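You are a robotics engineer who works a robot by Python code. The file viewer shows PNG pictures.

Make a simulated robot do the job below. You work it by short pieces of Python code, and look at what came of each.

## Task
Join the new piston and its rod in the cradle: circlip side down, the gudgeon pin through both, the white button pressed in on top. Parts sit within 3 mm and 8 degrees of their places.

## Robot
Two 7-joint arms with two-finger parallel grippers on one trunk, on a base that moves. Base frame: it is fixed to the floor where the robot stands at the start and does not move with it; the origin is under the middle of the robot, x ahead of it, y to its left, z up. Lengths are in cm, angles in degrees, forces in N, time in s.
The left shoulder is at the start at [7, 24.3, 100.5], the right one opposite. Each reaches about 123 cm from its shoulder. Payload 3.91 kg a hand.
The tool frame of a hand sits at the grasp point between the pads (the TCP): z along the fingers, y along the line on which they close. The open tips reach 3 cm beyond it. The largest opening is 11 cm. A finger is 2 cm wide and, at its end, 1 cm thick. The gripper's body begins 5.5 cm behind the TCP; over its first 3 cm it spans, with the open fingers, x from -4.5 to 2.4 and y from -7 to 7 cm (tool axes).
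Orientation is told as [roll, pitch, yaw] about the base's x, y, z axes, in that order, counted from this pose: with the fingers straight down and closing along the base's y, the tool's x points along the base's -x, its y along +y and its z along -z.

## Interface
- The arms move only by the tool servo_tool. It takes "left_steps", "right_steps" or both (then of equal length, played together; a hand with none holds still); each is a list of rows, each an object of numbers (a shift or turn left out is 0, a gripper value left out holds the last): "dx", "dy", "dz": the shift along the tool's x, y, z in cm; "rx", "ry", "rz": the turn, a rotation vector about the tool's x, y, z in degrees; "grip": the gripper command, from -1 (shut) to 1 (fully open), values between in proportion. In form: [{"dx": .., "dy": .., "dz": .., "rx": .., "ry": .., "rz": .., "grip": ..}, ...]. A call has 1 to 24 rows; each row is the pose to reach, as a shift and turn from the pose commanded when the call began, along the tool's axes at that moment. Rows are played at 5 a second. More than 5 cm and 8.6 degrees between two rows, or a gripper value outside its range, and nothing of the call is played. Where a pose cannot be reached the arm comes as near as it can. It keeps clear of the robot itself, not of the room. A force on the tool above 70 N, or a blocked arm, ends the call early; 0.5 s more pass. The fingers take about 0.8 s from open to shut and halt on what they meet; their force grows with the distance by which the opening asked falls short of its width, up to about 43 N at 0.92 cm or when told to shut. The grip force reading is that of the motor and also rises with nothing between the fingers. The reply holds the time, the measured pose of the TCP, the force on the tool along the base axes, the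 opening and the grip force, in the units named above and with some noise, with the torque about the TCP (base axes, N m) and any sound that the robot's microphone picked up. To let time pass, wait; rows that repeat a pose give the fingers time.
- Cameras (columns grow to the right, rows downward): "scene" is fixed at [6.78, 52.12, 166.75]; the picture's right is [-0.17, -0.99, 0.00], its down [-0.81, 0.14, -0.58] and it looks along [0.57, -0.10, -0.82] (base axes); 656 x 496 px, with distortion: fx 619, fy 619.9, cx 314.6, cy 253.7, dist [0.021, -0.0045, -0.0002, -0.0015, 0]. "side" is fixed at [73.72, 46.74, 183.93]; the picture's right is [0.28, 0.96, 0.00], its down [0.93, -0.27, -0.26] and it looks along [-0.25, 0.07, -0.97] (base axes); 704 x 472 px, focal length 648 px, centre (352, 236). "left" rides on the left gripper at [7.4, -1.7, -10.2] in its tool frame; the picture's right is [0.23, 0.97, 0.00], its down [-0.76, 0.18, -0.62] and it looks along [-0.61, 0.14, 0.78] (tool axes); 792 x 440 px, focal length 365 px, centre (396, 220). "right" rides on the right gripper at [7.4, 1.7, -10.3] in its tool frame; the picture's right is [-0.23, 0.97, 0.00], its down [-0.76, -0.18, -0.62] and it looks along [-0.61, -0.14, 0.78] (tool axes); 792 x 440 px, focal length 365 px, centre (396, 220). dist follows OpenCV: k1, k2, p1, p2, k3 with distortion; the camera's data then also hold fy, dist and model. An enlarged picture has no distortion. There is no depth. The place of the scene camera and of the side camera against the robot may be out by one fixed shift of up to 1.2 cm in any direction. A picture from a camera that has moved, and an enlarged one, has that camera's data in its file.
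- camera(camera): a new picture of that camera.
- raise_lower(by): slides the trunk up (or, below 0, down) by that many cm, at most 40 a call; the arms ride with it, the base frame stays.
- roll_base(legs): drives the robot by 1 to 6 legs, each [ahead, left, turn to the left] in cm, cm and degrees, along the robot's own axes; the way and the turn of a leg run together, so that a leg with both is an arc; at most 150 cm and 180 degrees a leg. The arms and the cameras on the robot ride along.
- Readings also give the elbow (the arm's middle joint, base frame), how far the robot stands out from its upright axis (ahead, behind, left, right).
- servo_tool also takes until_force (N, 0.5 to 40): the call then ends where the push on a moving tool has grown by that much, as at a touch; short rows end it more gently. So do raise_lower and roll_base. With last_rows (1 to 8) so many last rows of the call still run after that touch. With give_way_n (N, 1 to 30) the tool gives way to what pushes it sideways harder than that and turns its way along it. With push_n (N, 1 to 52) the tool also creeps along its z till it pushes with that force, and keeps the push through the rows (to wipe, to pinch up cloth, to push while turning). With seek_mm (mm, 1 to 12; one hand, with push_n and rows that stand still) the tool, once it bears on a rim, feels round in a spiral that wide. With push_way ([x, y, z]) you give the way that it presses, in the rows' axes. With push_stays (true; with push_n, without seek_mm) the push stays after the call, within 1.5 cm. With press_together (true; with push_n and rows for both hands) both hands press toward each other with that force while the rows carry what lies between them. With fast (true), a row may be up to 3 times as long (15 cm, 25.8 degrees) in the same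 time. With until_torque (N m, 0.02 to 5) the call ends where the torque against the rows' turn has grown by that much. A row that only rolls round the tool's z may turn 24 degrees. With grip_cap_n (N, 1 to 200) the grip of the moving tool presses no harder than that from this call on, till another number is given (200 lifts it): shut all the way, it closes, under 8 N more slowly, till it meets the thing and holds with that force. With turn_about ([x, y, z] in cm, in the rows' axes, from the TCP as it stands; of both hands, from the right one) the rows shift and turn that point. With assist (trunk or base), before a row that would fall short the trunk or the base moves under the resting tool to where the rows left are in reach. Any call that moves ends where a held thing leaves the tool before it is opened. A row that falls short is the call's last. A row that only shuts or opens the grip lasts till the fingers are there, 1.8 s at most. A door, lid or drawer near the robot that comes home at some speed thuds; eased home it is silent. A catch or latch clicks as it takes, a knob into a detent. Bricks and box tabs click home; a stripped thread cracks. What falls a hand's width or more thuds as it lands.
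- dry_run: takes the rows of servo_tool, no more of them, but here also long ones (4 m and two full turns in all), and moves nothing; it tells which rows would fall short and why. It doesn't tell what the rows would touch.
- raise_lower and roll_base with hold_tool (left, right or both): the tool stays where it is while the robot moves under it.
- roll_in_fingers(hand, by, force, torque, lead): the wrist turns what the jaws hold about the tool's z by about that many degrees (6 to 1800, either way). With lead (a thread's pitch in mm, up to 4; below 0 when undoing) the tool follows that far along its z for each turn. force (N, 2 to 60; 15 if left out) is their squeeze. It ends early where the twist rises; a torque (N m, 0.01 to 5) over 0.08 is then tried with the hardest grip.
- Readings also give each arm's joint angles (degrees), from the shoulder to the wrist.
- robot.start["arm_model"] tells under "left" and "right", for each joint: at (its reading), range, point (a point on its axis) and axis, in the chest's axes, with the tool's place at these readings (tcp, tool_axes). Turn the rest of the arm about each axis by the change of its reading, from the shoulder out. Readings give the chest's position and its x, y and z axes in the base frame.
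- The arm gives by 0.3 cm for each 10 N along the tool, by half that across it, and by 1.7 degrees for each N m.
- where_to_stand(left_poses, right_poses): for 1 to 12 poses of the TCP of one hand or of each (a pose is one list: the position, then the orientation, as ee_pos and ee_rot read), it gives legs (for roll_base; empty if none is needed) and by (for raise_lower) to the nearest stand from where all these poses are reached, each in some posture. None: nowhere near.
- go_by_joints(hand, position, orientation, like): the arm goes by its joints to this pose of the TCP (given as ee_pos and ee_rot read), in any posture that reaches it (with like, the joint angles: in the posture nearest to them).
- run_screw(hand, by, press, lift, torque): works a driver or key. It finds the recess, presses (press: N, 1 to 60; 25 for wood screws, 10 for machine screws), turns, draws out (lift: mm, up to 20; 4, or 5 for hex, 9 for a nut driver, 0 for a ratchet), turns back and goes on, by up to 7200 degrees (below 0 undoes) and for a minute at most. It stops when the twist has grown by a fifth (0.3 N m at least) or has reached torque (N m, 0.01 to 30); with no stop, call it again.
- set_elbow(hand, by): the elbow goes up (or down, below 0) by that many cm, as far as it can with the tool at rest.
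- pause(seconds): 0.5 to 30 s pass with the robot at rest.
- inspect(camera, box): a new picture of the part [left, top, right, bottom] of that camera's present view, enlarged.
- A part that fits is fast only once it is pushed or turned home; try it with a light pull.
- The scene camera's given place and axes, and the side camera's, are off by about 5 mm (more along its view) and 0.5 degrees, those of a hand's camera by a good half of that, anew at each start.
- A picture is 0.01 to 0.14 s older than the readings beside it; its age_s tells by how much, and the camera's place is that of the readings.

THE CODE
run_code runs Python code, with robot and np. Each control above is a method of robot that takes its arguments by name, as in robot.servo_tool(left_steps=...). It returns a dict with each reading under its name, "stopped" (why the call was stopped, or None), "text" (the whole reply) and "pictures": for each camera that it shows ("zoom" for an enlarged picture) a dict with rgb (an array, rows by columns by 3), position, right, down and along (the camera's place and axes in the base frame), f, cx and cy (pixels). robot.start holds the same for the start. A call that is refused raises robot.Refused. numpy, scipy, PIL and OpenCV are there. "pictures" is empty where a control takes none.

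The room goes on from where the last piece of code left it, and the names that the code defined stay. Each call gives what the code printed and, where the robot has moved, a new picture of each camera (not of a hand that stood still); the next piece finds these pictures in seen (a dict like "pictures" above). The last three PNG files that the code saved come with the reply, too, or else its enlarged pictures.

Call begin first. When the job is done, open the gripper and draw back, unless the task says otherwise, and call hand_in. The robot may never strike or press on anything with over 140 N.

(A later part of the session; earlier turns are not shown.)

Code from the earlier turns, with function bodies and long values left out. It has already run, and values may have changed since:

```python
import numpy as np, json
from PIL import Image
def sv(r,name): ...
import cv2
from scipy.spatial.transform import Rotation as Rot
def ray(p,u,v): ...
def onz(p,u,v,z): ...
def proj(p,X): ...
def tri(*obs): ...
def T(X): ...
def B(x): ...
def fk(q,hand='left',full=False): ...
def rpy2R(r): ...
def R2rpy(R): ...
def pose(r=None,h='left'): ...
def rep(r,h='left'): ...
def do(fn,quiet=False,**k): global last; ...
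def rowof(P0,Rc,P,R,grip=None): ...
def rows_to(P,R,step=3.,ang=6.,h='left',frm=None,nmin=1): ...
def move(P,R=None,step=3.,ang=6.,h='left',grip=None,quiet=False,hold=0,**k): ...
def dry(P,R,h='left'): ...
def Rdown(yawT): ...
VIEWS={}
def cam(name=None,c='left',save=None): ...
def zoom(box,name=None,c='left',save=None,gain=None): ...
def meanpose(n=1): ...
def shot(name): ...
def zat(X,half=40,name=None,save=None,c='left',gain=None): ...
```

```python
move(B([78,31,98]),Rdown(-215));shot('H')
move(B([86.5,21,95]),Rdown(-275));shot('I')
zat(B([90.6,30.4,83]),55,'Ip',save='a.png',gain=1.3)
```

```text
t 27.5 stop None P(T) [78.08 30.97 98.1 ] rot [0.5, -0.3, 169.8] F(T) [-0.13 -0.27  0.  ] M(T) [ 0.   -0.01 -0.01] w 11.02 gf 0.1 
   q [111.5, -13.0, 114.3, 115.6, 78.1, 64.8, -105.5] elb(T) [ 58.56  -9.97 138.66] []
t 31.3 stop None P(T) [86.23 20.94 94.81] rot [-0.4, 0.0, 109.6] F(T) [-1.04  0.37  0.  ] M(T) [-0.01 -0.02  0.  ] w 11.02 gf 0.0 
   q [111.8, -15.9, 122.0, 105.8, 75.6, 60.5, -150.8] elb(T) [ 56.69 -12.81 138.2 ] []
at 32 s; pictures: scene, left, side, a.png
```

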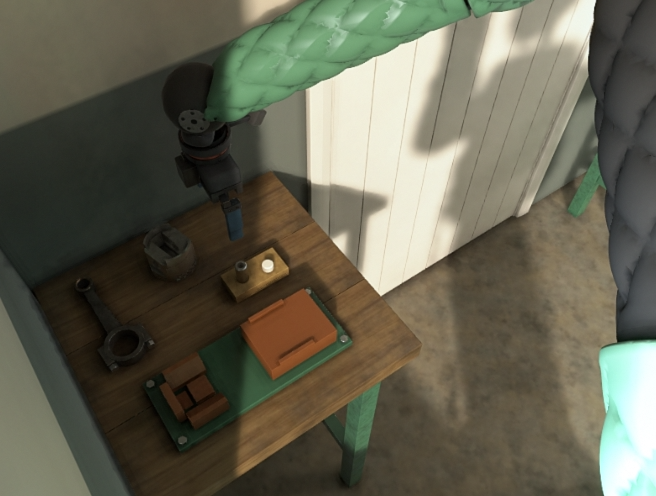

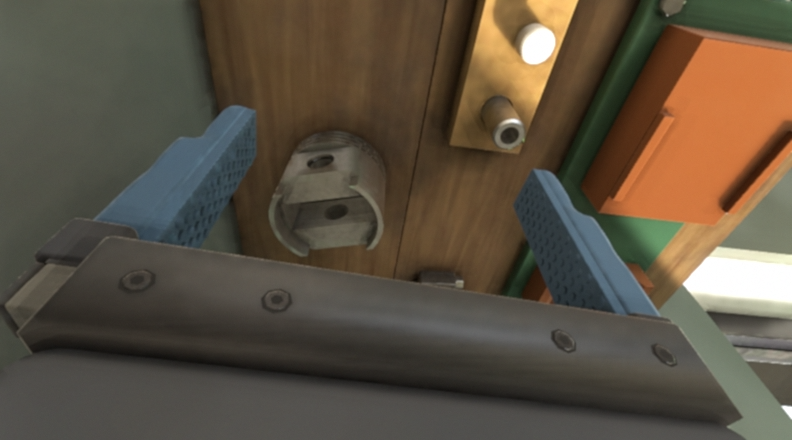

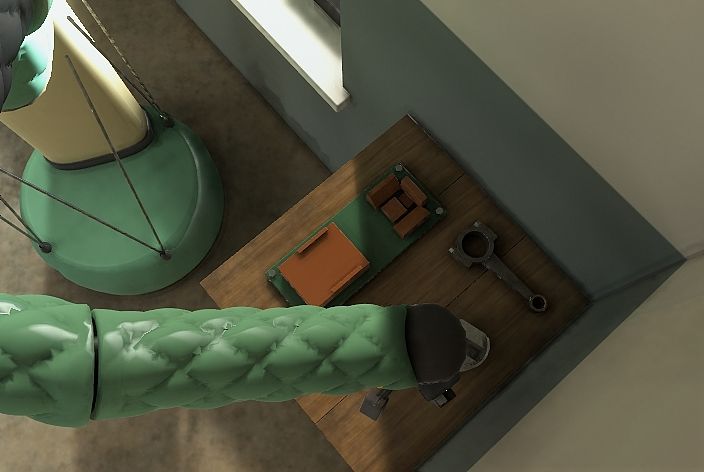

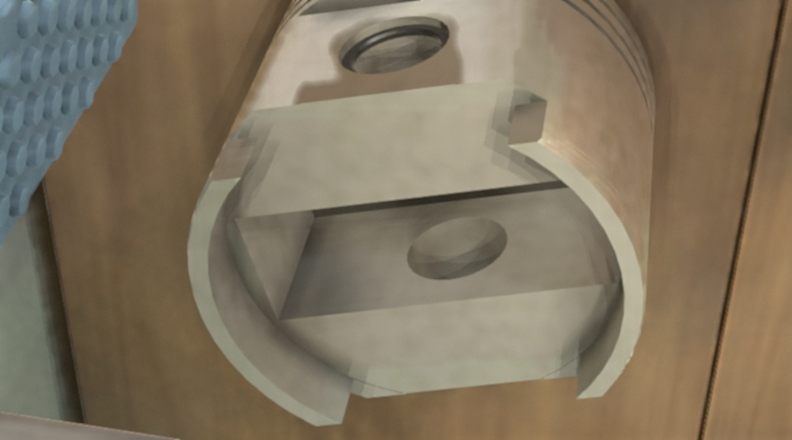

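```python
import pickle
RES=0.04;U0,U1,V0,V1=54,100,5,53
def rect(p,z,box=(U0,U1,V0,V1),res=RES,mask=False):
    u=np.arange(box[0],box[1],res);v=np.arange(box[2],box[3],res)
    uu,vv=np.meshgrid(u,v[::-1])
    X=B(np.stack([uu,vv,np.full_like(uu,z)],-1));px=proj(p,X).astype(np.float32)
    im=cv2.remap(p['rgb'],px[...,0]-PXO,px[...,1]-PXO,cv2.INTER_CUBIC)
    H,W=p['rgb'].shape[:2]
    ok=(px[...,0]>2)&(px[...,0]<W-3)&(px[...,1]>2)&(px[...,1]<H-3)&((X-p['position'])@p['along']>0)
    if mask:
        fx=((px[...,0]-p['cx'])/p['f']*365.3+396).astype(np.float32);fy=((px[...,1]-p['cy'])/p['f']*365.3+220).astype(np.float32)
        ok&=cv2.remap(HM,fx,fy,cv2.INTER_NEAREST)>0
    return im,ok
PXO=0.5
HM=np.full((440,792),255,np.uint8)
cv2.fillPoly(HM,[np.array([(0,270),(45,215),(95,205),(170,132),(200,128),(225,100),(262,102),(262,170),(215,242),(540,290),(508,205),(528,163),(556,165),(580,200),(665,310),(792,400),(792,440),(0,440)])],0)
def mosaic(k,z):
    out=None
    for s in ['','_c','_a','_b']:
        im,ok=rect(VIEWS[k+s],z,mask=True)
        g=cv2.cvtColor(im,cv2.COLOR_RGB2GRAY).astype(np.float32);g=np.log(g+8)
        okf=ok.astype(np.float32)
        hp=(cv2.GaussianBlur(g,(0,0),1.2)-cv2.GaussianBlur(g*okf,(0,0),8)/(cv2.GaussianBlur(okf,(0,0),8)+1e-6))
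        if out is None: out=hp*ok;M=ok.copy()
        else: out[ok]=hp[ok]
    return out,M
MS={k:mosaic(k,79.4) for k in 'ABCDEFGHI'}
til=[cv2.resize(np.clip(128+MS[k][0]*900,0,255).astype(np.uint8),None,fx=0.4,fy=0.4,interpolation=cv2.INTER_AREA) for k in 'ABCDEFGHI']
Image.fromarray(np.vstack([np.hstack(til[i*3:i*3+3]) for i in range(3)])).save('a.png')
```

```text
at 32 s; pictures: a.png
```

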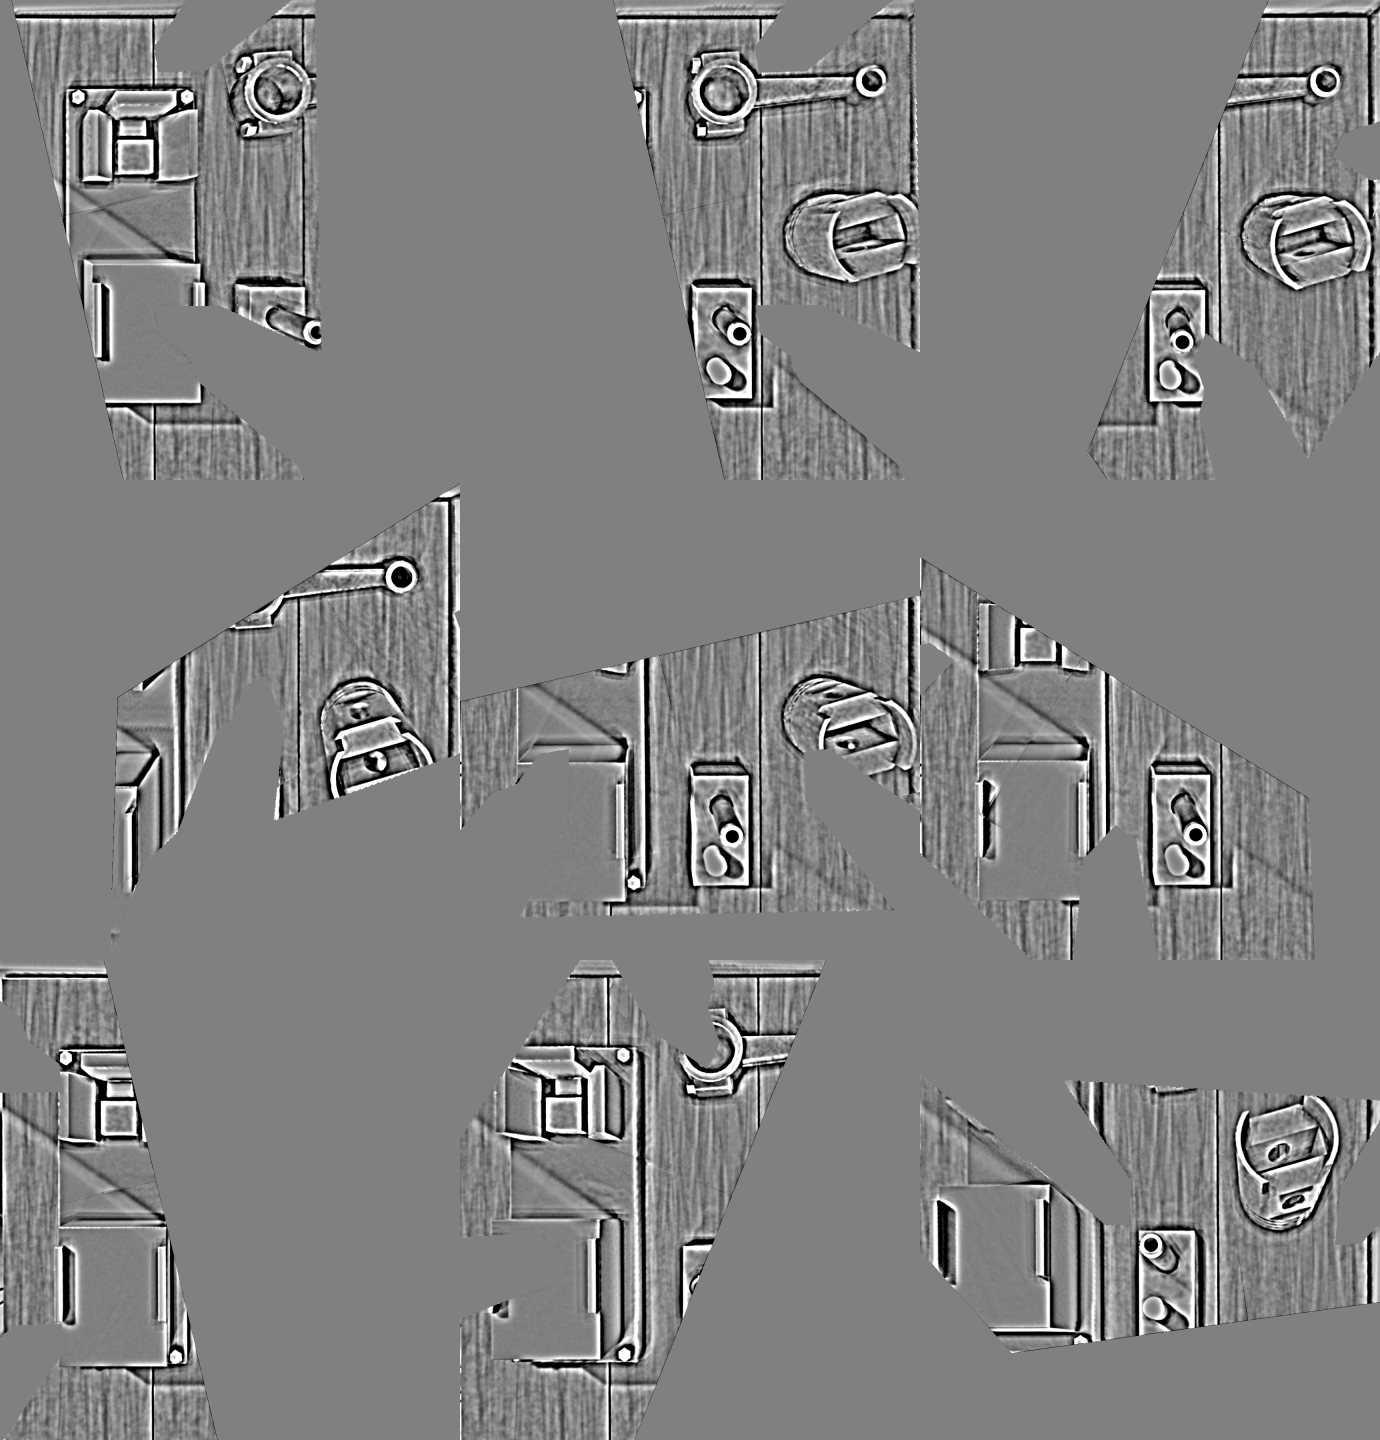

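```python
from scipy.optimize import least_squares
import itertools
def objmask(k,z):
    p=VIEWS[k];M=np.full(MS[k][1].shape,255,np.uint8)
    for (a,b,c,d,h) in [(60.5,73.5,14,44.7,81.5),(62,72,16,28.5,85.5),(62,72,33.5,43.5,86),(77,83,15,26,82),(79,81.5,17,24.2,85.8),(76.5,84,39,48.5,82.3),(83,95.7,42,46.5,82.3),(86.5,95,26,34.5,86),(98,110,0,60,79.6),(50,110,51,60,79.6),(50,56,0,60,79.6),(50,110,0,6.5,79.6)]:
        pts=[]
        for x,y,w in itertools.product((a,b),(c,d),(z,h)):
            X=B([x,y,w]);o=p['position'];Y=T(o+(X-o)*(z-o[2])/(X[2]-o[2]))
            pts.append([(Y[0]-U0)/RES,(V1-Y[1])/RES])
        cv2.fillConvexPoly(M,cv2.convexHull(np.array(pts).astype(np.int32)),0)
    return cv2.erode(((M>0)&MS[k][1]).astype(np.uint8),np.ones((9,9),np.uint8))>0
OM={k:objmask(k,79.4) for k in MS}
NV=MS['A'][0].shape[0];vv=np.arange(V0,V1,RES)[::-1]
def px2T(x,y,z): return np.array([U0+x*RES,vv[0]-y*RES,z])
def matches(keys,z,hw=35,sr=22):
    out=[]
    for a,b in itertools.combinations(keys,2):
        both=cv2.erode((OM[a]&OM[b]).astype(np.uint8),np.ones((2*hw+1,2*hw+1),np.uint8))
        for y in range(hw+sr,both.shape[0]-hw-sr,30):
            for x in range(hw+sr,both.shape[1]-hw-sr,20):
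                if not both[y,x]:continue
                t=np.clip(MS[a][0][y-hw:y+hw+1,x-hw:x+hw+1],-.08,.08).astype(np.float32);s=np.clip(MS[b][0][y-hw-sr:y+hw+sr+1,x-hw-sr:x+hw+sr+1],-.08,.08).astype(np.float32)
                c=cv2.matchTemplate(s,t,cv2.TM_CCOEFF_NORMED);j,i=np.unravel_index(c.argmax(),c.shape)
                if c[j,i]<0.6 or min(i,j)<3 or max(i,j)>2*sr-3:continue
                dx=(c[j,i-1]-c[j,i+1])/(2*(c[j,i-1]-2*c[j,i]+c[j,i+1]));dy=(c[j-2,i]-c[j+2,i])/((c[j-2,i]-2*c[j,i]+c[j+2,i]))
                out.append((a,b,proj(VIEWS[a],B(px2T(x,y,z))),proj(VIEWS[b],B(px2T(x+i-sr+dx,y+j-sr+dy,z))),c[j,i]))
    return out
MT=matches('ABCDEFGHI',79.4);print(len(MT))
from collections import Counter;print(Counter(m[0]+m[1] for m in MT))
def camR(p):
    M=np.stack([p['right'],p['down'],p['along']],1);u,s,vt=np.linalg.svd(M);return u@vt
CT=np.array([7.4,-1.7,-10.2])
CRs=Rot.from_matrix([VIEWS[k]['pose'][1].T@camR(VIEWS[k]) for k in MS]).mean().as_matrix()
CTs=np.mean([VIEWS[k]['pose'][1].T@(VIEWS[k]['position']-VIEWS[k]['pose'][0]) for k in MS],0);print(CTs,CRs)
keys=list(MS);ia=np.array([keys.index(m[0]) for m in MT]);ib=np.array([keys.index(m[1]) for m in MT])
da=np.array([[(m[2][0]-396)/365.3,(m[2][1]-220)/365.3,1] for m in MT]);db=np.array([[(m[3][0]-396)/365.3,(m[3][1]-220)/365.3,1] for m in MT])
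def fit(src,free=0):
    if src=='cam': Ps=np.array([VIEWS[k]['position'] for k in keys]);Rs=np.array([camR(VIEWS[k]) for k in keys])
    else: Ps=np.array([VIEWS[k]['pose'][0]+VIEWS[k]['pose'][1]@CTs for k in keys]);Rs=np.array([VIEWS[k]['pose'][1]@CRs for k in keys])
    def res(x):
        P=Ps+Rs@x[:3];R=Rs@Rot.from_rotvec(x[3:6],degrees=True).as_matrix()
        if free:
            e=x[7:].reshape(-1,6);P=P+e[:,:3];R=Rot.from_rotvec(e[:,3:],degrees=True).as_matrix()@R
        def hit(i,d):
            w=np.einsum('nij,nj->ni',R[i],d);return T(P[i]+w*((x[6]-P[i,2])/w[:,2])[:,None])
        r=((hit(ia,da)-hit(ib,db))[:,:2]*[1,.5]/0.02).ravel()
        return np.r_[r,(x[7:].reshape(-1,6)/[.05,.05,.05,.1,.1,.1]).ravel()*3] if free else r
    s=least_squares(res,np.r_[np.zeros(6),79.4,np.zeros(54 if free else 0)],loss='soft_l1')
    print(src,free,s.x[:7],'med res cm',np.median(np.abs(s.fun[:2*len(MT)]))*.02)
    if free:print(s.x[7:].reshape(-1,6))
    return s.x
x1=fit('cam');x2=fit('pose');x3=fit('cam',1);x4=fit('pose',1)
```

```text
994
Counter({'BE': 76, 'BI': 70, 'AB': 63, 'BD': 58, 'EI': 56, 'AE': 53, 'CI': 51, 'AI': 50, 'BC': 49, 'EF': 45, 'BH': 39, 'DE': 39, 'AH': 33, 'EH': 33, 'HI': 33, 'CD': 31, 'CE': 29, 'GH': 27, 'BF': 25, 'DI': 24, 'CF': 22, 'AC': 21, 'AD': 18, 'DH': 15, 'FI': 15, 'AG': 14, 'FH': 4, 'FG': 1})
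[  7.37  -1.68 -10.28] [[ 0.23 -0.76 -0.61]
 [ 0.97  0.18  0.14]
 [-0.   -0.62  0.78]]
cam 0 [ 0.08  0.52 -0.65 -0.07 -0.2   0.26 80.83] med res cm 0.019825658750834307
pose 0 [ 0.08 -4.85  6.06 -0.05 -0.16  0.07 72.21] med res cm 0.053630933891623656
cam 1 [-0.03  0.84 -0.97 -0.03 -0.    0.18 81.36] med res cm 0.00499156574532833
[[ 0.   -0.01  0.05 -0.02 -0.03  0.02]
 [-0.01 -0.02  0.01  0.02  0.03  0.03]
 [ 0.08 -0.04 -0.04  0.01  0.01 -0.04]
 [-0.02  0.01 -0.    0.01  0.02  0.1 ]
 [ 0.03  0.06  0.05  0.01 -0.03 -0.05]
 [ 0.04  0.   -0.04  0.01 -0.05  0.02]
 [-0.02  0.01 -0.01  0.03  0.07 -0.02]
 [-0.01 -0.01 -0.06  0.    0.   -0.05]
 [-0.01  0.01  0.02  0.04 -0.    0.  ]]
pose 1 [-0.04 -0.34  0.57 -0.03  0.1   0.05 79.43] med res cm 0.005027018535360028
[[ 0.    0.03  0.    0.1   0.    0.03]
 [-0.07 -0.1   0.02  0.01  0.03 -0.  ]
 [-0.03  0.   -0.01  0.01  0.12  0.01]
 [ 0.01 -0.01  0.04 -0.03 -0.03 -0.  ]
 [ 0.07  0.01 -0.09  0.06  0.02 -0.01]
 [-0.    0.   -0.05  0.02  0.05 -0.01]
 [-0.01 -0.01  0.01 -0.09  0.02 -0.01]
 [ 0.   -0.   -0.09  0.04 -0.02  0.07]
 [ 0.05  0.03  0.03  0.18  0.   -0.07]]
at 32 s; pictures: none, as the robot has not moved
```

```python
def Rt(yaw,tilt): return Rdown(yaw)@Rot.from_euler('y',tilt,degrees=True).as_matrix()
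move(B([80,28,99]),Rdown(-205))
move(B([72,32,99]),Rdown(-125))
dry(B([70,36,97]),Rt(-90,45))
move(B([72,36,97]),Rt(-90,45));shot('J')
move(B([67,38,95]),Rt(-90,45));shot('K')
```

```text
t 34.6 stop None P(T) [80.32 28.18 99.11] rot [-0.1, -0.1, 179.9] F(T) [-1.06 -0.39  0.3 ] M(T) [ 0.   -0.02 -0.01] w 11.02 gf 0.0 
   q [110.9, -15.6, 113.6, 113.5, 78.0, 66.4, -91.4] elb(T) [ 57.09 -12.3  138.05] []
t 37.9 stop None P(T) [71.94 31.8  99.01] rot [-0.1, 0.0, -100.2] F(T) [ 0.62  0.15 -0.1 ] M(T) [0.01 0.   0.01] w 11.02 gf 0.1 
   q [108.3, -16.1, 109.2, 123.4, 82.9, 69.1, -23.3] elb(T) [ 57.55 -12.83 135.85] []
every row is in reach
t 40.4 stop None P(T) [71.97 35.93 97.01] rot [-0.2, 45.1, -65.6] F(T) [-0.43 -0.68 -0.5 ] M(T) [-0.    0.01 -0.04] w 11.02 gf 0.0 
   q [107.3, -23.1, 119.3, 124.5, 56.3, 22.6, 43.4] elb(T) [ 53.64 -18.19 133.52] []
t 41.7 stop None P(T) [67.07 38.16 94.96] rot [0.5, 45.1, -64.8] F(T) [-0.27  0.13  0.2 ] M(T) [-0.04  0.03  0.02] w 11.02 gf 0.1 
   q [111.6, -18.4, 126.1, 129.5, 60.0, 12.4, 38.5] elb(T) [ 55.37 -14.82 137.75] []
at 42 s; pictures: scene, left, side, 103_zoom.png, 104_zoom.png, 105_zoom.png
```

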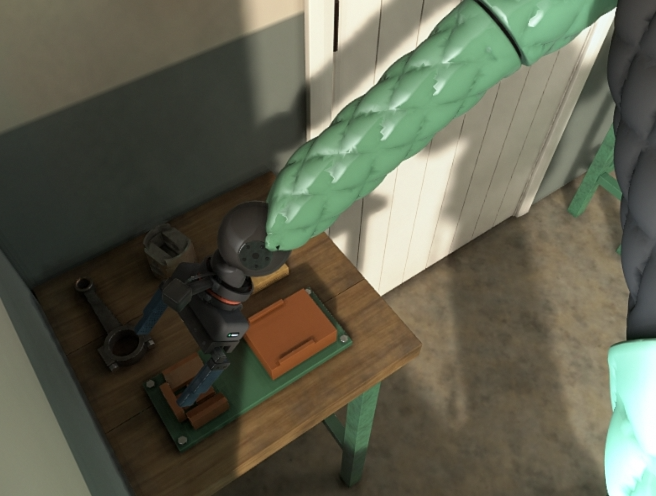

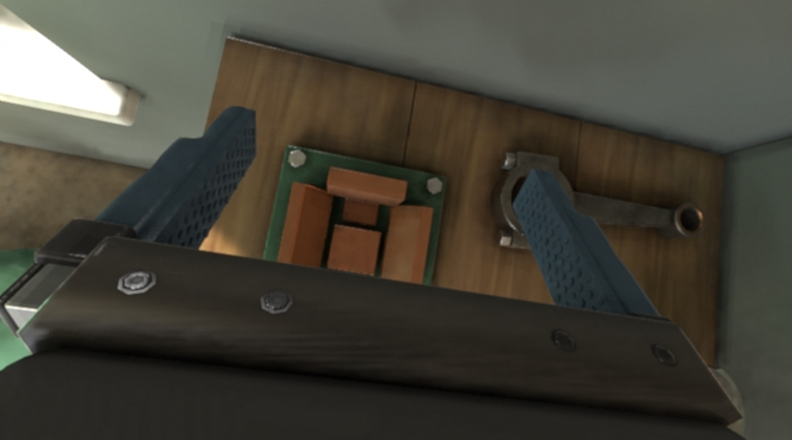

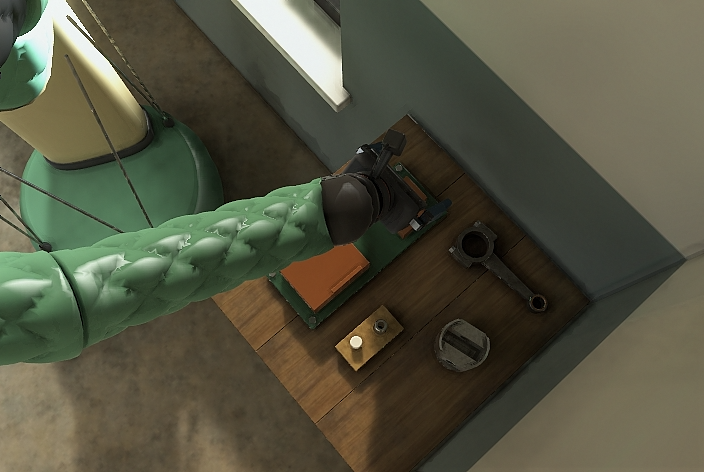

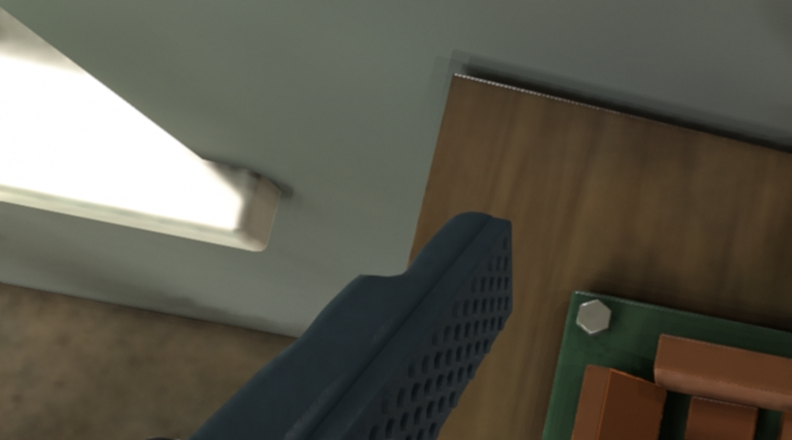

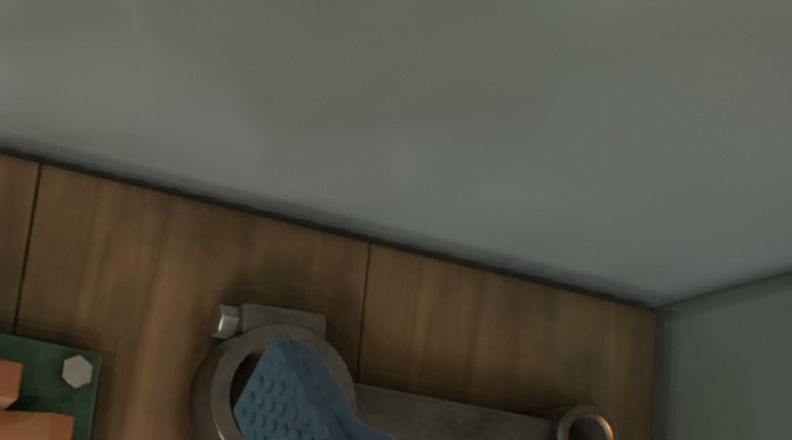

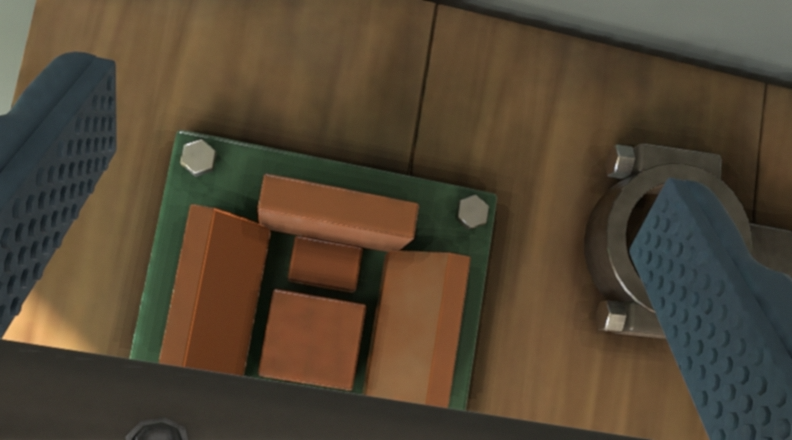

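```python
move(B([84,39,97]),Rt(-90,40));shot('L')
move(B([86,28,97]),Rt(-90,35));shot('M')
move(B([80,30,98]),Rt(-30,0))
move(B([72,31,97]),Rt(0,-25));shot('N')
for k in 'JKLMN':
    MS[k]=mosaic(k,79.4);OM[k]=objmask(k,79.4)
Image.fromarray(VIEWS['L_c']['rgb']).save('a.png');Image.fromarray(VIEWS['M_c']['rgb']).save('b.png')
```

```text
t 44.0 stop None P(T) [83.75 39.09 96.92] rot [0.0, 40.0, -64.9] F(T) [-0.15 -0.81  0.  ] M(T) [-0.    0.01  0.  ] w 11.02 gf 0.2 
   q [103.9, -14.8, 114.2, 108.0, 52.7, 33.5, 47.0] elb(T) [ 59.34 -12.33 131.74] []
t 46.3 stop None P(T) [86.08 27.96 97.05] rot [-0.2, 34.8, -65.4] F(T) [ 0.44  0.24 -0.2 ] M(T) [ 0.01  0.02 -0.02] w 11.02 gf 0.0 
   q [104.6, -22.2, 115.5, 105.7, 52.1, 42.2, 53.7] elb(T) [ 54.86 -17.8  132.08] []
t 50.2 stop None P(T) [80.16 30.04 98.11] rot [0.0, -0.1, -5.3] F(T) [0.24 0.77 0.3 ] M(T) [-0.    0.04  0.02] w 11.02 gf 0.1 
   q [115.8, -11.1, 119.1, 113.4, 74.2, 59.6, 82.9] elb(T) [ 58.02  -7.98 142.08] []
t 52.1 stop None P(T) [71.85 31.02 96.97] rot [0.1, -24.8, 24.8] F(T) [ 0.02 -0.67 -0.5 ] M(T) [-0.03 -0.01 -0.01] w 11.02 gf 0.0 
   q [121.1, -10.3, 124.2, 133.3, 115.4, 53.1, 73.5] elb(T) [ 56.56  -6.61 146.7 ] []
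at 53 s; pictures: scene, left, side, a.png, b.png
```

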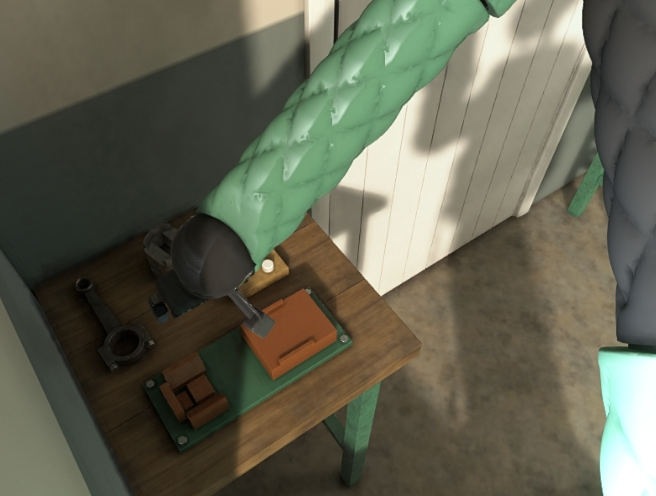

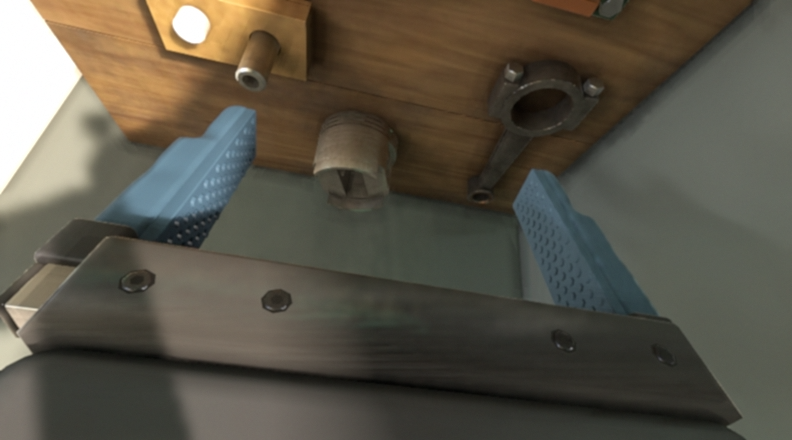

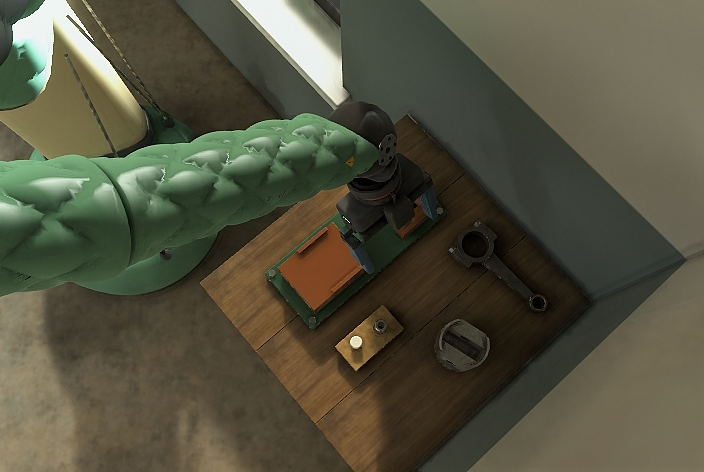

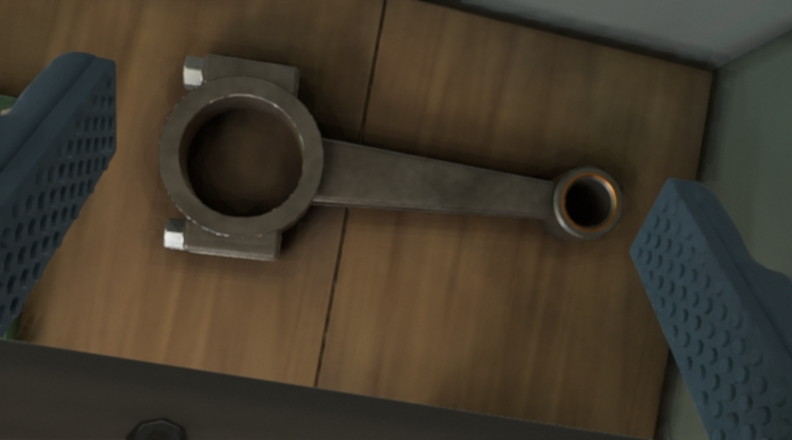

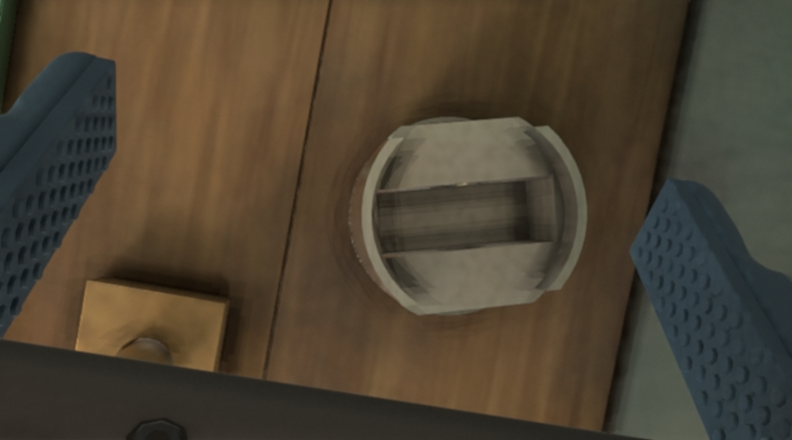

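```python
for k in 'ABCDEFGHIJKLMN':
    MS[k]=mosaic(k,80.0);OM[k]=objmask(k,80.0)
keys=list('ABCDEFGHIJKLMN')
MT=matches(keys,80.0,sr=16);print(len(MT))
ia=np.array([keys.index(m[0]) for m in MT]);ib=np.array([keys.index(m[1]) for m in MT])
da=np.array([[(m[2][0]-396)/365.3,(m[2][1]-220)/365.3,1] for m in MT]);db=np.array([[(m[3][0]-396)/365.3,(m[3][1]-220)/365.3,1] for m in MT])
def fit(src,free=0):
    if src=='cam': Ps=np.array([VIEWS[k]['position'] for k in keys]);Rs=np.array([camR(VIEWS[k]) for k in keys])
    else: Ps=np.array([VIEWS[k]['pose'][0]+VIEWS[k]['pose'][1]@CTs for k in keys]);Rs=np.array([VIEWS[k]['pose'][1]@CRs for k in keys])
    def res(x):
        P=Ps+Rs@x[:3];R=Rs@Rot.from_rotvec(x[3:6],degrees=True).as_matrix()
        if free:
            e=x[7:].reshape(-1,6);P=P+e[:,:3];R=Rot.from_rotvec(e[:,3:],degrees=True).as_matrix()@R
        def hit(i,d):
            w=np.einsum('nij,nj->ni',R[i],d);return T(P[i]+w*((x[6]-P[i,2])/w[:,2])[:,None])
        r=((hit(ia,da)-hit(ib,db))[:,:2]*[1,.5]/0.02).ravel()
        return np.r_[r,(x[7:].reshape(-1,6)/[.05,.05,.05,.1,.1,.1]).ravel()*1] if free else r
    s=least_squares(res,np.r_[np.zeros(6),80,np.zeros(6*len(keys) if free else 0)],loss='soft_l1')
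    print(src,free,s.x[:7],'tool',CRs@s.x[:3],'med res cm',np.median(np.abs(s.fun[:2*len(MT)]))*.02)
    if free:print(s.x[7:].reshape(-1,6).std(0))
    return s.x
x1=fit('cam');x2=fit('pose');x3=fit('cam',1);x4=fit('pose',1)
print(np.array([VIEWS[k]['pose'][1].T@(VIEWS[k]['position']-VIEWS[k]['pose'][0]) for k in keys]))
```

```text
2365
cam 0 [ 0.02 -0.19  0.16 -0.24 -0.04  0.18 79.84] tool [0.05 0.01 0.25] med res cm 0.04297127872309758
pose 0 [ 0.02 -0.04  0.07 -0.08 -0.09  0.07 79.95] tool [-0.    0.02  0.08] med res cm 0.05168599864988721
cam 1 [-0.03  0.07  0.17  0.05  0.05  0.16 80.21] tool [-0.16  0.01  0.09] med res cm 0.0055348912126103045
[0.08 0.07 0.07 0.06 0.05 0.07]
pose 1 [-0.04  0.04  0.2   0.04  0.04  0.2  80.12] tool [-0.16 -0.01  0.13] med res cm 0.005545758362016429
[0.08 0.06 0.05 0.07 0.06 0.08]
[[  7.42  -1.54 -10.25]
 [  7.54  -1.65 -10.27]
 [  7.57  -1.65 -10.29]
 [  7.33  -1.68 -10.33]
 [  7.32  -1.75 -10.14]
 [  7.3   -1.81 -10.31]
 [  7.29  -1.68 -10.36]
 [  7.25  -1.65 -10.25]
 [  7.3   -1.69 -10.3 ]
 [  7.44  -1.97 -10.16]
 [  7.3   -1.73 -10.31]
 [  7.49  -1.76 -10.12]
 [  7.41  -1.92 -10.18]
 [  7.45  -1.83 -10.15]]
at 53 s; pictures: none, as the robot has not moved
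```

```python
def nomcam(p):
    P,R=p['pose']
    Pa=(p['position']+P+R@CTs)/2
    Ra=Rot.from_matrix([camR(p),R@CRs]).mean().as_matrix()
    return Pa,Ra
CTs=np.mean([VIEWS[k]['pose'][1].T@(VIEWS[k]['position']-VIEWS[k]['pose'][0]) for k in keys],0)
CRs=Rot.from_matrix([VIEWS[k]['pose'][1].T@camR(VIEWS[k]) for k in keys]).mean().as_matrix()
Ps=np.array([nomcam(VIEWS[k])[0] for k in keys]);Rs=np.array([nomcam(VIEWS[k])[1] for k in keys])
def poses(x):
    P=Ps+Rs@x[:3];R=Rs@Rot.from_rotvec(x[3:6],degrees=True).as_matrix()
    e=x[7:].reshape(-1,6);return P+e[:,:3],Rot.from_rotvec(e[:,3:],degrees=True).as_matrix()@R
def res(x):
    P,R=poses(x)
    def hit(i,d):
        w=np.einsum('nij,nj->ni',R[i],d);return T(P[i]+w*((x[6]-P[i,2])/w[:,2])[:,None])
    r=((hit(ia,da)-hit(ib,db))[:,:2]*[1,.5]/0.02).ravel()
    r=np.sign(r)*np.sqrt(2*(np.sqrt(1+r*r)-1))
    return np.r_[r,(x[7:].reshape(-1,6)/[.05,.05,.05,.06,.06,.06]).ravel()]
s=least_squares(res,x3);xc=s.x;print(xc[:7],CRs@xc[:3]);print(xc[7:].reshape(-1,6).std(0))
cov=np.linalg.inv(s.jac.T@s.jac);print(np.sqrt(np.diag(cov))[:7])
ZT=xc[6];CTc=CTs+CRs@xc[:3];CRc=CRs@Rot.from_rotvec(xc[3:6],degrees=True).as_matrix()
print(CTs,CTc)
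def setcam(p,P,R):
    q=dict(p);q['position']=P;q['right'],q['down'],q['along']=R.T;return q
def corr(p):
    P,R=nomcam(p);return setcam(p,P+R@xc[:3],R@Rot.from_rotvec(xc[3:6],degrees=True).as_matrix())
PP,RR=poses(xc);CV={}
for i,k in enumerate(keys):
    for n in VIEWS:
        if n[0]==k: CV[n]=setcam(VIEWS[n],PP[i],RR[i])
CV['c1z']=setcam(VIEWS['c1z'],*[a for a in (corr(VIEWS['c1z'])['position'],camR(corr(VIEWS['c1z'])))])
RAW=VIEWS;VIEWS=CV
acc=0;wt=0
for k in keys:
    MS[k]=mosaic(k,ZT);OM[k]=objmask(k,ZT);acc=acc+MS[k][0]*OM[k];wt=wt+OM[k]
VIEWS=RAW
MAP=(acc/np.maximum(wt,1)).astype(np.float32);MAPOK=wt>0
Image.fromarray(np.clip(128+MAP*1500,0,255).astype(np.uint8)).resize((690,720)).save('a.png')
def big(p,box,name,s=2,gain=1.3):
    im=p['rgb'][box[1]:box[3],box[0]:box[2]];im=(255*np.clip(im/255.*gain,0,1)**0.8).astype(np.uint8)
    Image.fromarray(cv2.resize(im,None,fx=s,fy=s,interpolation=cv2.INTER_CUBIC)).save(name)
Image.fromarray(CV['H_c']['rgb']).save('b.png');Image.fromarray(CV['G']['rgb']).save('c.png')
```

```text
[ 0.    0.07  0.12  0.01  0.01  0.21 80.08] [-0.13  0.03  0.06]
[0.04 0.04 0.05 0.03 0.03 0.05]
[0.02 0.03 0.04 0.02 0.03 0.04 0.06]
[  7.39  -1.74 -10.24] [  7.26  -1.7  -10.19]
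at 53 s; pictures: a.png, b.png, c.png
```

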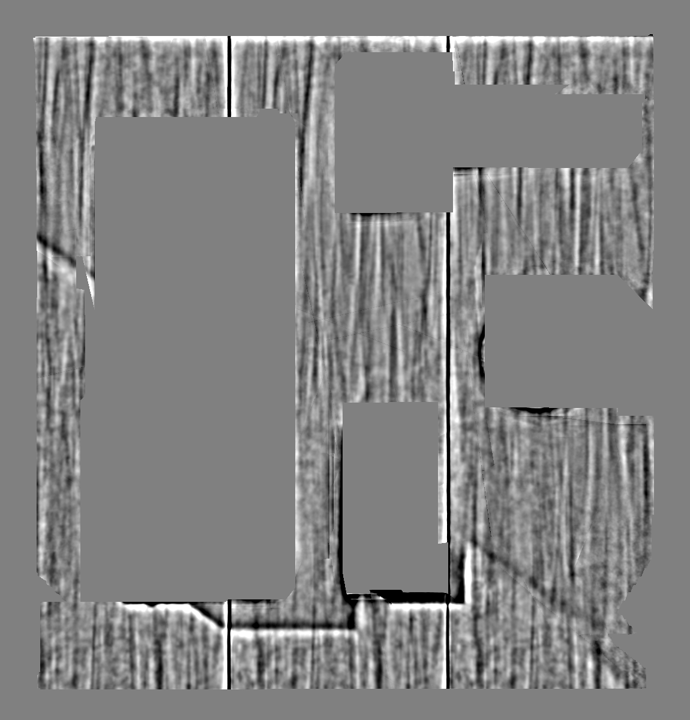

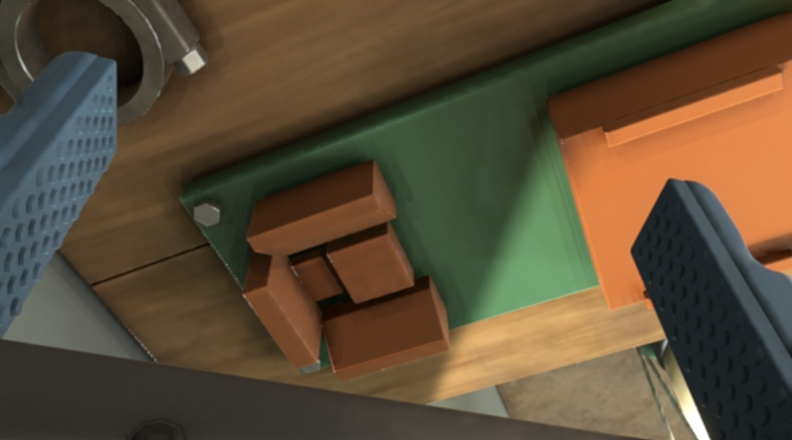

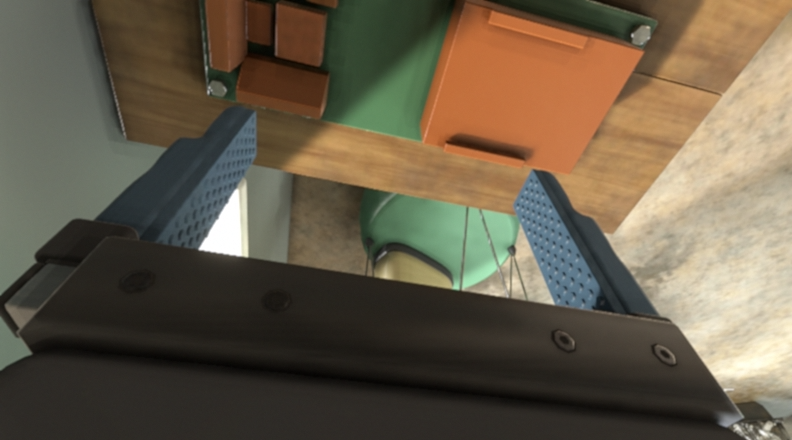

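```python
def tt(n,*obs):
    X,e=tri(*[(CV[o[0]] if isinstance(o[0],str) else o[0],o[1],o[2]) for o in obs]);print(n,T(X),e);return T(X)
tt('pad -u+v',('K_c',273,290),('H_c',356,303),('c1z',366,193))
tt('pad +u+v',('K_c',365,305),('H_c',326,252),('c1z',335,282))
tt('pad +u-v',('K_c',351,389),('H_c',384,232),('c1z',251,264))
tt('pad -u-v',('K_c',259,375),('H_c',413,283),('c1z',279,174))
tt('spad -u-v',('K_c',289,280),('H_c',343,292),('c1z',377,204))
tt('spad +u-v',('K_c',355,291),('H_c',323,254),('c1z',352,268))
tt('stop -u+v',('K_c',265,175),('H_c',300,368),('c1z',498,218))
tt('stop +u+v',('K_c',418,202),('H_c',245,292),('c1z',431,358))
tt('nearV ridge +v',('K_c',213,208),('H_c',338,378),('c1z',478,146))
tt('farV ridge +v',('K_c',453,253),('H_c',249,240),('c1z',373,391))
tt('bolt nl',('K_c',198,157),('c1z',534,107),('G',217,90))
tt('bolt fl',('K_c',473,211),('c1z',407,377),('H_c',207,214))
big(CV['H_c'],(170,140,480,400),'a.png',3)
big(CV['K_c'],(130,120,510,420),'b.png',2.5)
big(CV['A_b'],(0,0,400,440),'c.png',2.2)
```

```text
pad -u+v [65.   38.04 82.3 ] [0.03 0.04 0.06]
pad +u+v [68.17 38.1  82.22] [0.02 0.03 0.05]
pad +u-v [68.18 35.22 82.22] [0.01 0.12 0.11]
pad -u-v [65.05 35.18 82.24] [0.01 0.03 0.03]
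spad -u-v [65.44 38.58 81.78] [0.02 0.01 0.03]
spad +u-v [67.77 38.57 81.7 ] [0.03 0.06 0.04]
stop -u+v [64.11 41.32 84.55] [0.07 0.11 0.03]
stop +u+v [69.04 41.4  84.49] [0.11 0.08 0.04]
nearV ridge +v [62.55 40.09 84.12] [0.18 0.08 0.12]
farV ridge +v [70.86 40.19 83.84] [0.25 0.09 0.2 ]
bolt nl [61.57 42.21 81.76] [0.06 0.05 0.06]
bolt fl [71.58 42.25 81.57] [0.06 0.08 0.03]
at 53 s; pictures: a.png, b.png, c.png
```

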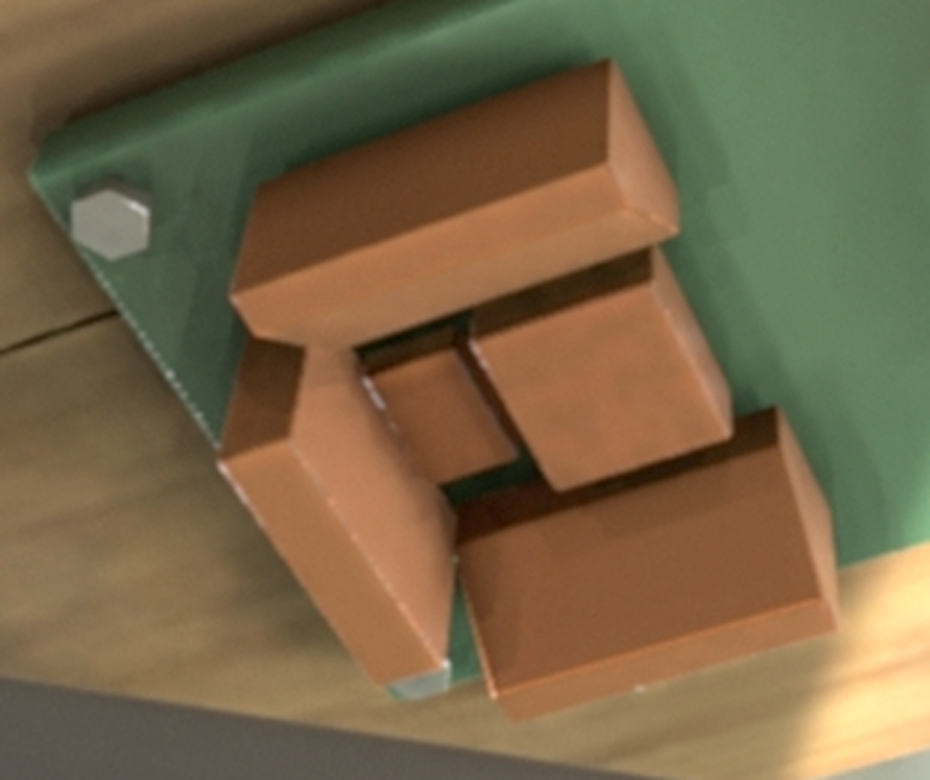

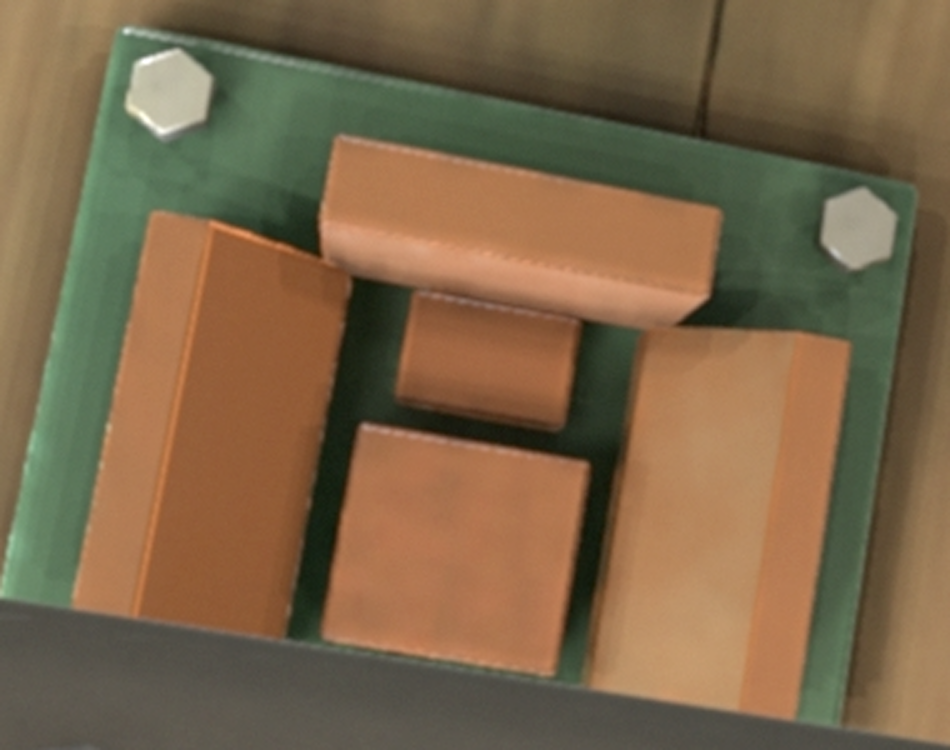

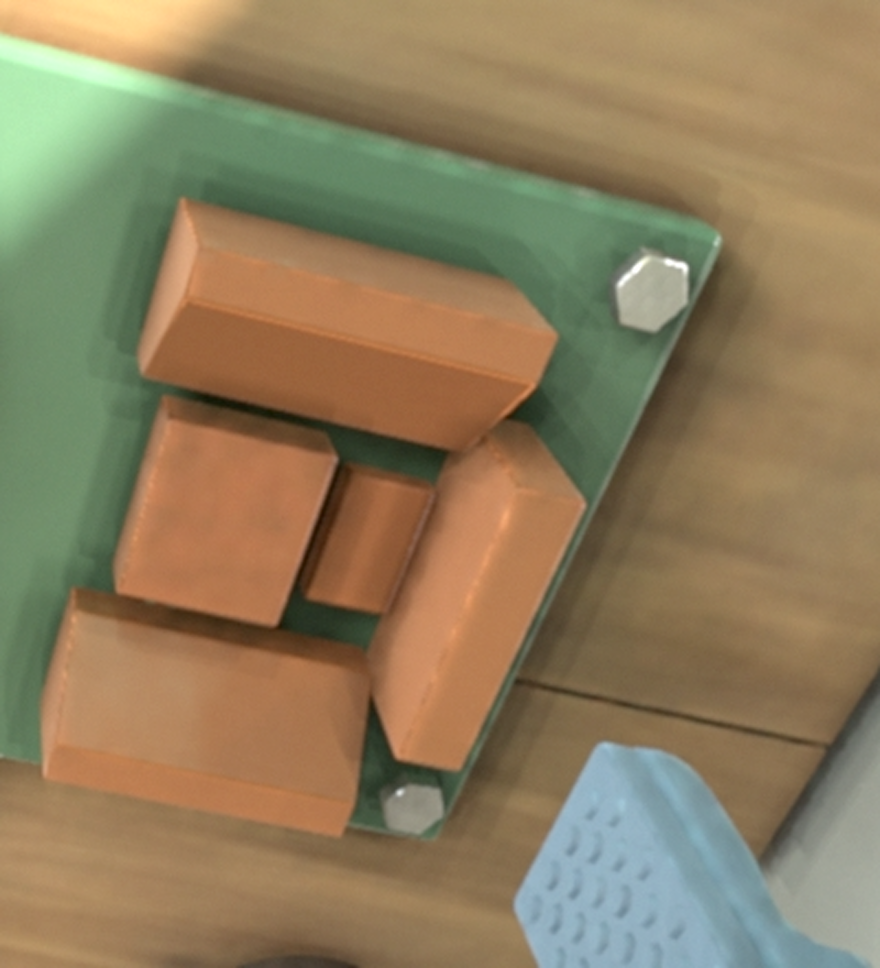

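```python
H=lambda x,y:('H_c',170+x/3,140+y/3);K=lambda x,y:('K_c',130+x/2.5,120+y/2.5);A=lambda x,y:('A_b',x/2.2,y/2.2)
tt('far outer+v',H(232,297),K(850,342),A(343,835));tt('far ridge+v',H(251,334),K(798,332),A(352,800));tt('far low+v',K(642,329),A(370,670))
tt('far outer-v',H(607,163),A(45,778));tt('far ridge-v',H(630,208),A(53,745));tt('far low-v',H(678,230),A(77,609))
tt('near outer+v',H(513,721),K(153,212),A(556,335));tt('near ridge+v',H(494,694),K(213,222),A(533,382));tt('near low+v',H(460,540),K(348,275),A(466,449))
tt('near outer-v',H(836,630),A(203,250));tt('near ridge-v',H(824,600),A(187,298));tt('near low-v',H(778,445),A(141,374))
tt('stop+u+v',H(222,465),K(722,210),A(460,770));tt('stop+u-v',H(291,438),K(711,292),A(395,759));tt('stop-u-v',H(446,662),K(322,218),A(513,482));tt('stop-u+v',H(386,686),K(338,137),A(585,502))
tt('plate nl',K(124,30),A(718,235));tt('plate fl',K(916,186),A(436,838),H(30,175))
# platform
tt('plat -u+v',('H_c',610,309),('G',421,141));
big(CV['M_c'],(330,95,610,335),'a.png',3.3)
big(CV['Dp'],(0,0,792,440),'b.png',1.3,1.0)
big(CV['Ip'],(0,0,792,440),'c.png',1.3,1.0)
```

```text
far outer+v [71.13 40.14 84.02] [0.03 0.02 0.02]
far ridge+v [70.45 40.16 83.94] [0.05 0.02 0.07]
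far low+v [68.61 40.06 82.36] [0.03 0.03]
far outer-v [71.16 34.58 84.01] [0.01 0.01]
far ridge-v [70.44 34.55 84.07] [0.02 0.02]
far low-v [68.71 34.58 82.21] [0.01 0.01]
near outer+v [62.05 40.12 83.92] [0.01 0.02 0.02]
near ridge+v [62.77 40.11 83.95] [0.01 0.03 0.03]
near low+v [64.49 40.09 82.16] [0.08 0.   0.08]
near outer-v [62.08 34.64 84.01] [0. 0.]
near ridge-v [62.76 34.6  84.02] [0. 0.]
near low-v [64.5  34.58 82.26] [0.04 0.04]
stop+u+v [69.03 41.38 84.67] [0.04 0.05 0.02]
stop+u-v [69.08 40.27 84.64] [0.04 0.08 0.04]
stop-u-v [64.13 40.29 84.43] [0.03 0.08 0.05]
stop-u+v [64.13 41.35 84.59] [0.08 0.04 0.04]
plate nl [60.7  43.19 80.92] [0. 0.]
plate fl [72.5  43.19 81.14] [0.03 0.01 0.03]
plat -u+v [62.22 27.34 84.46] [0.09 0.09]
at 53 s; pictures: a.png, b.png, c.png
```

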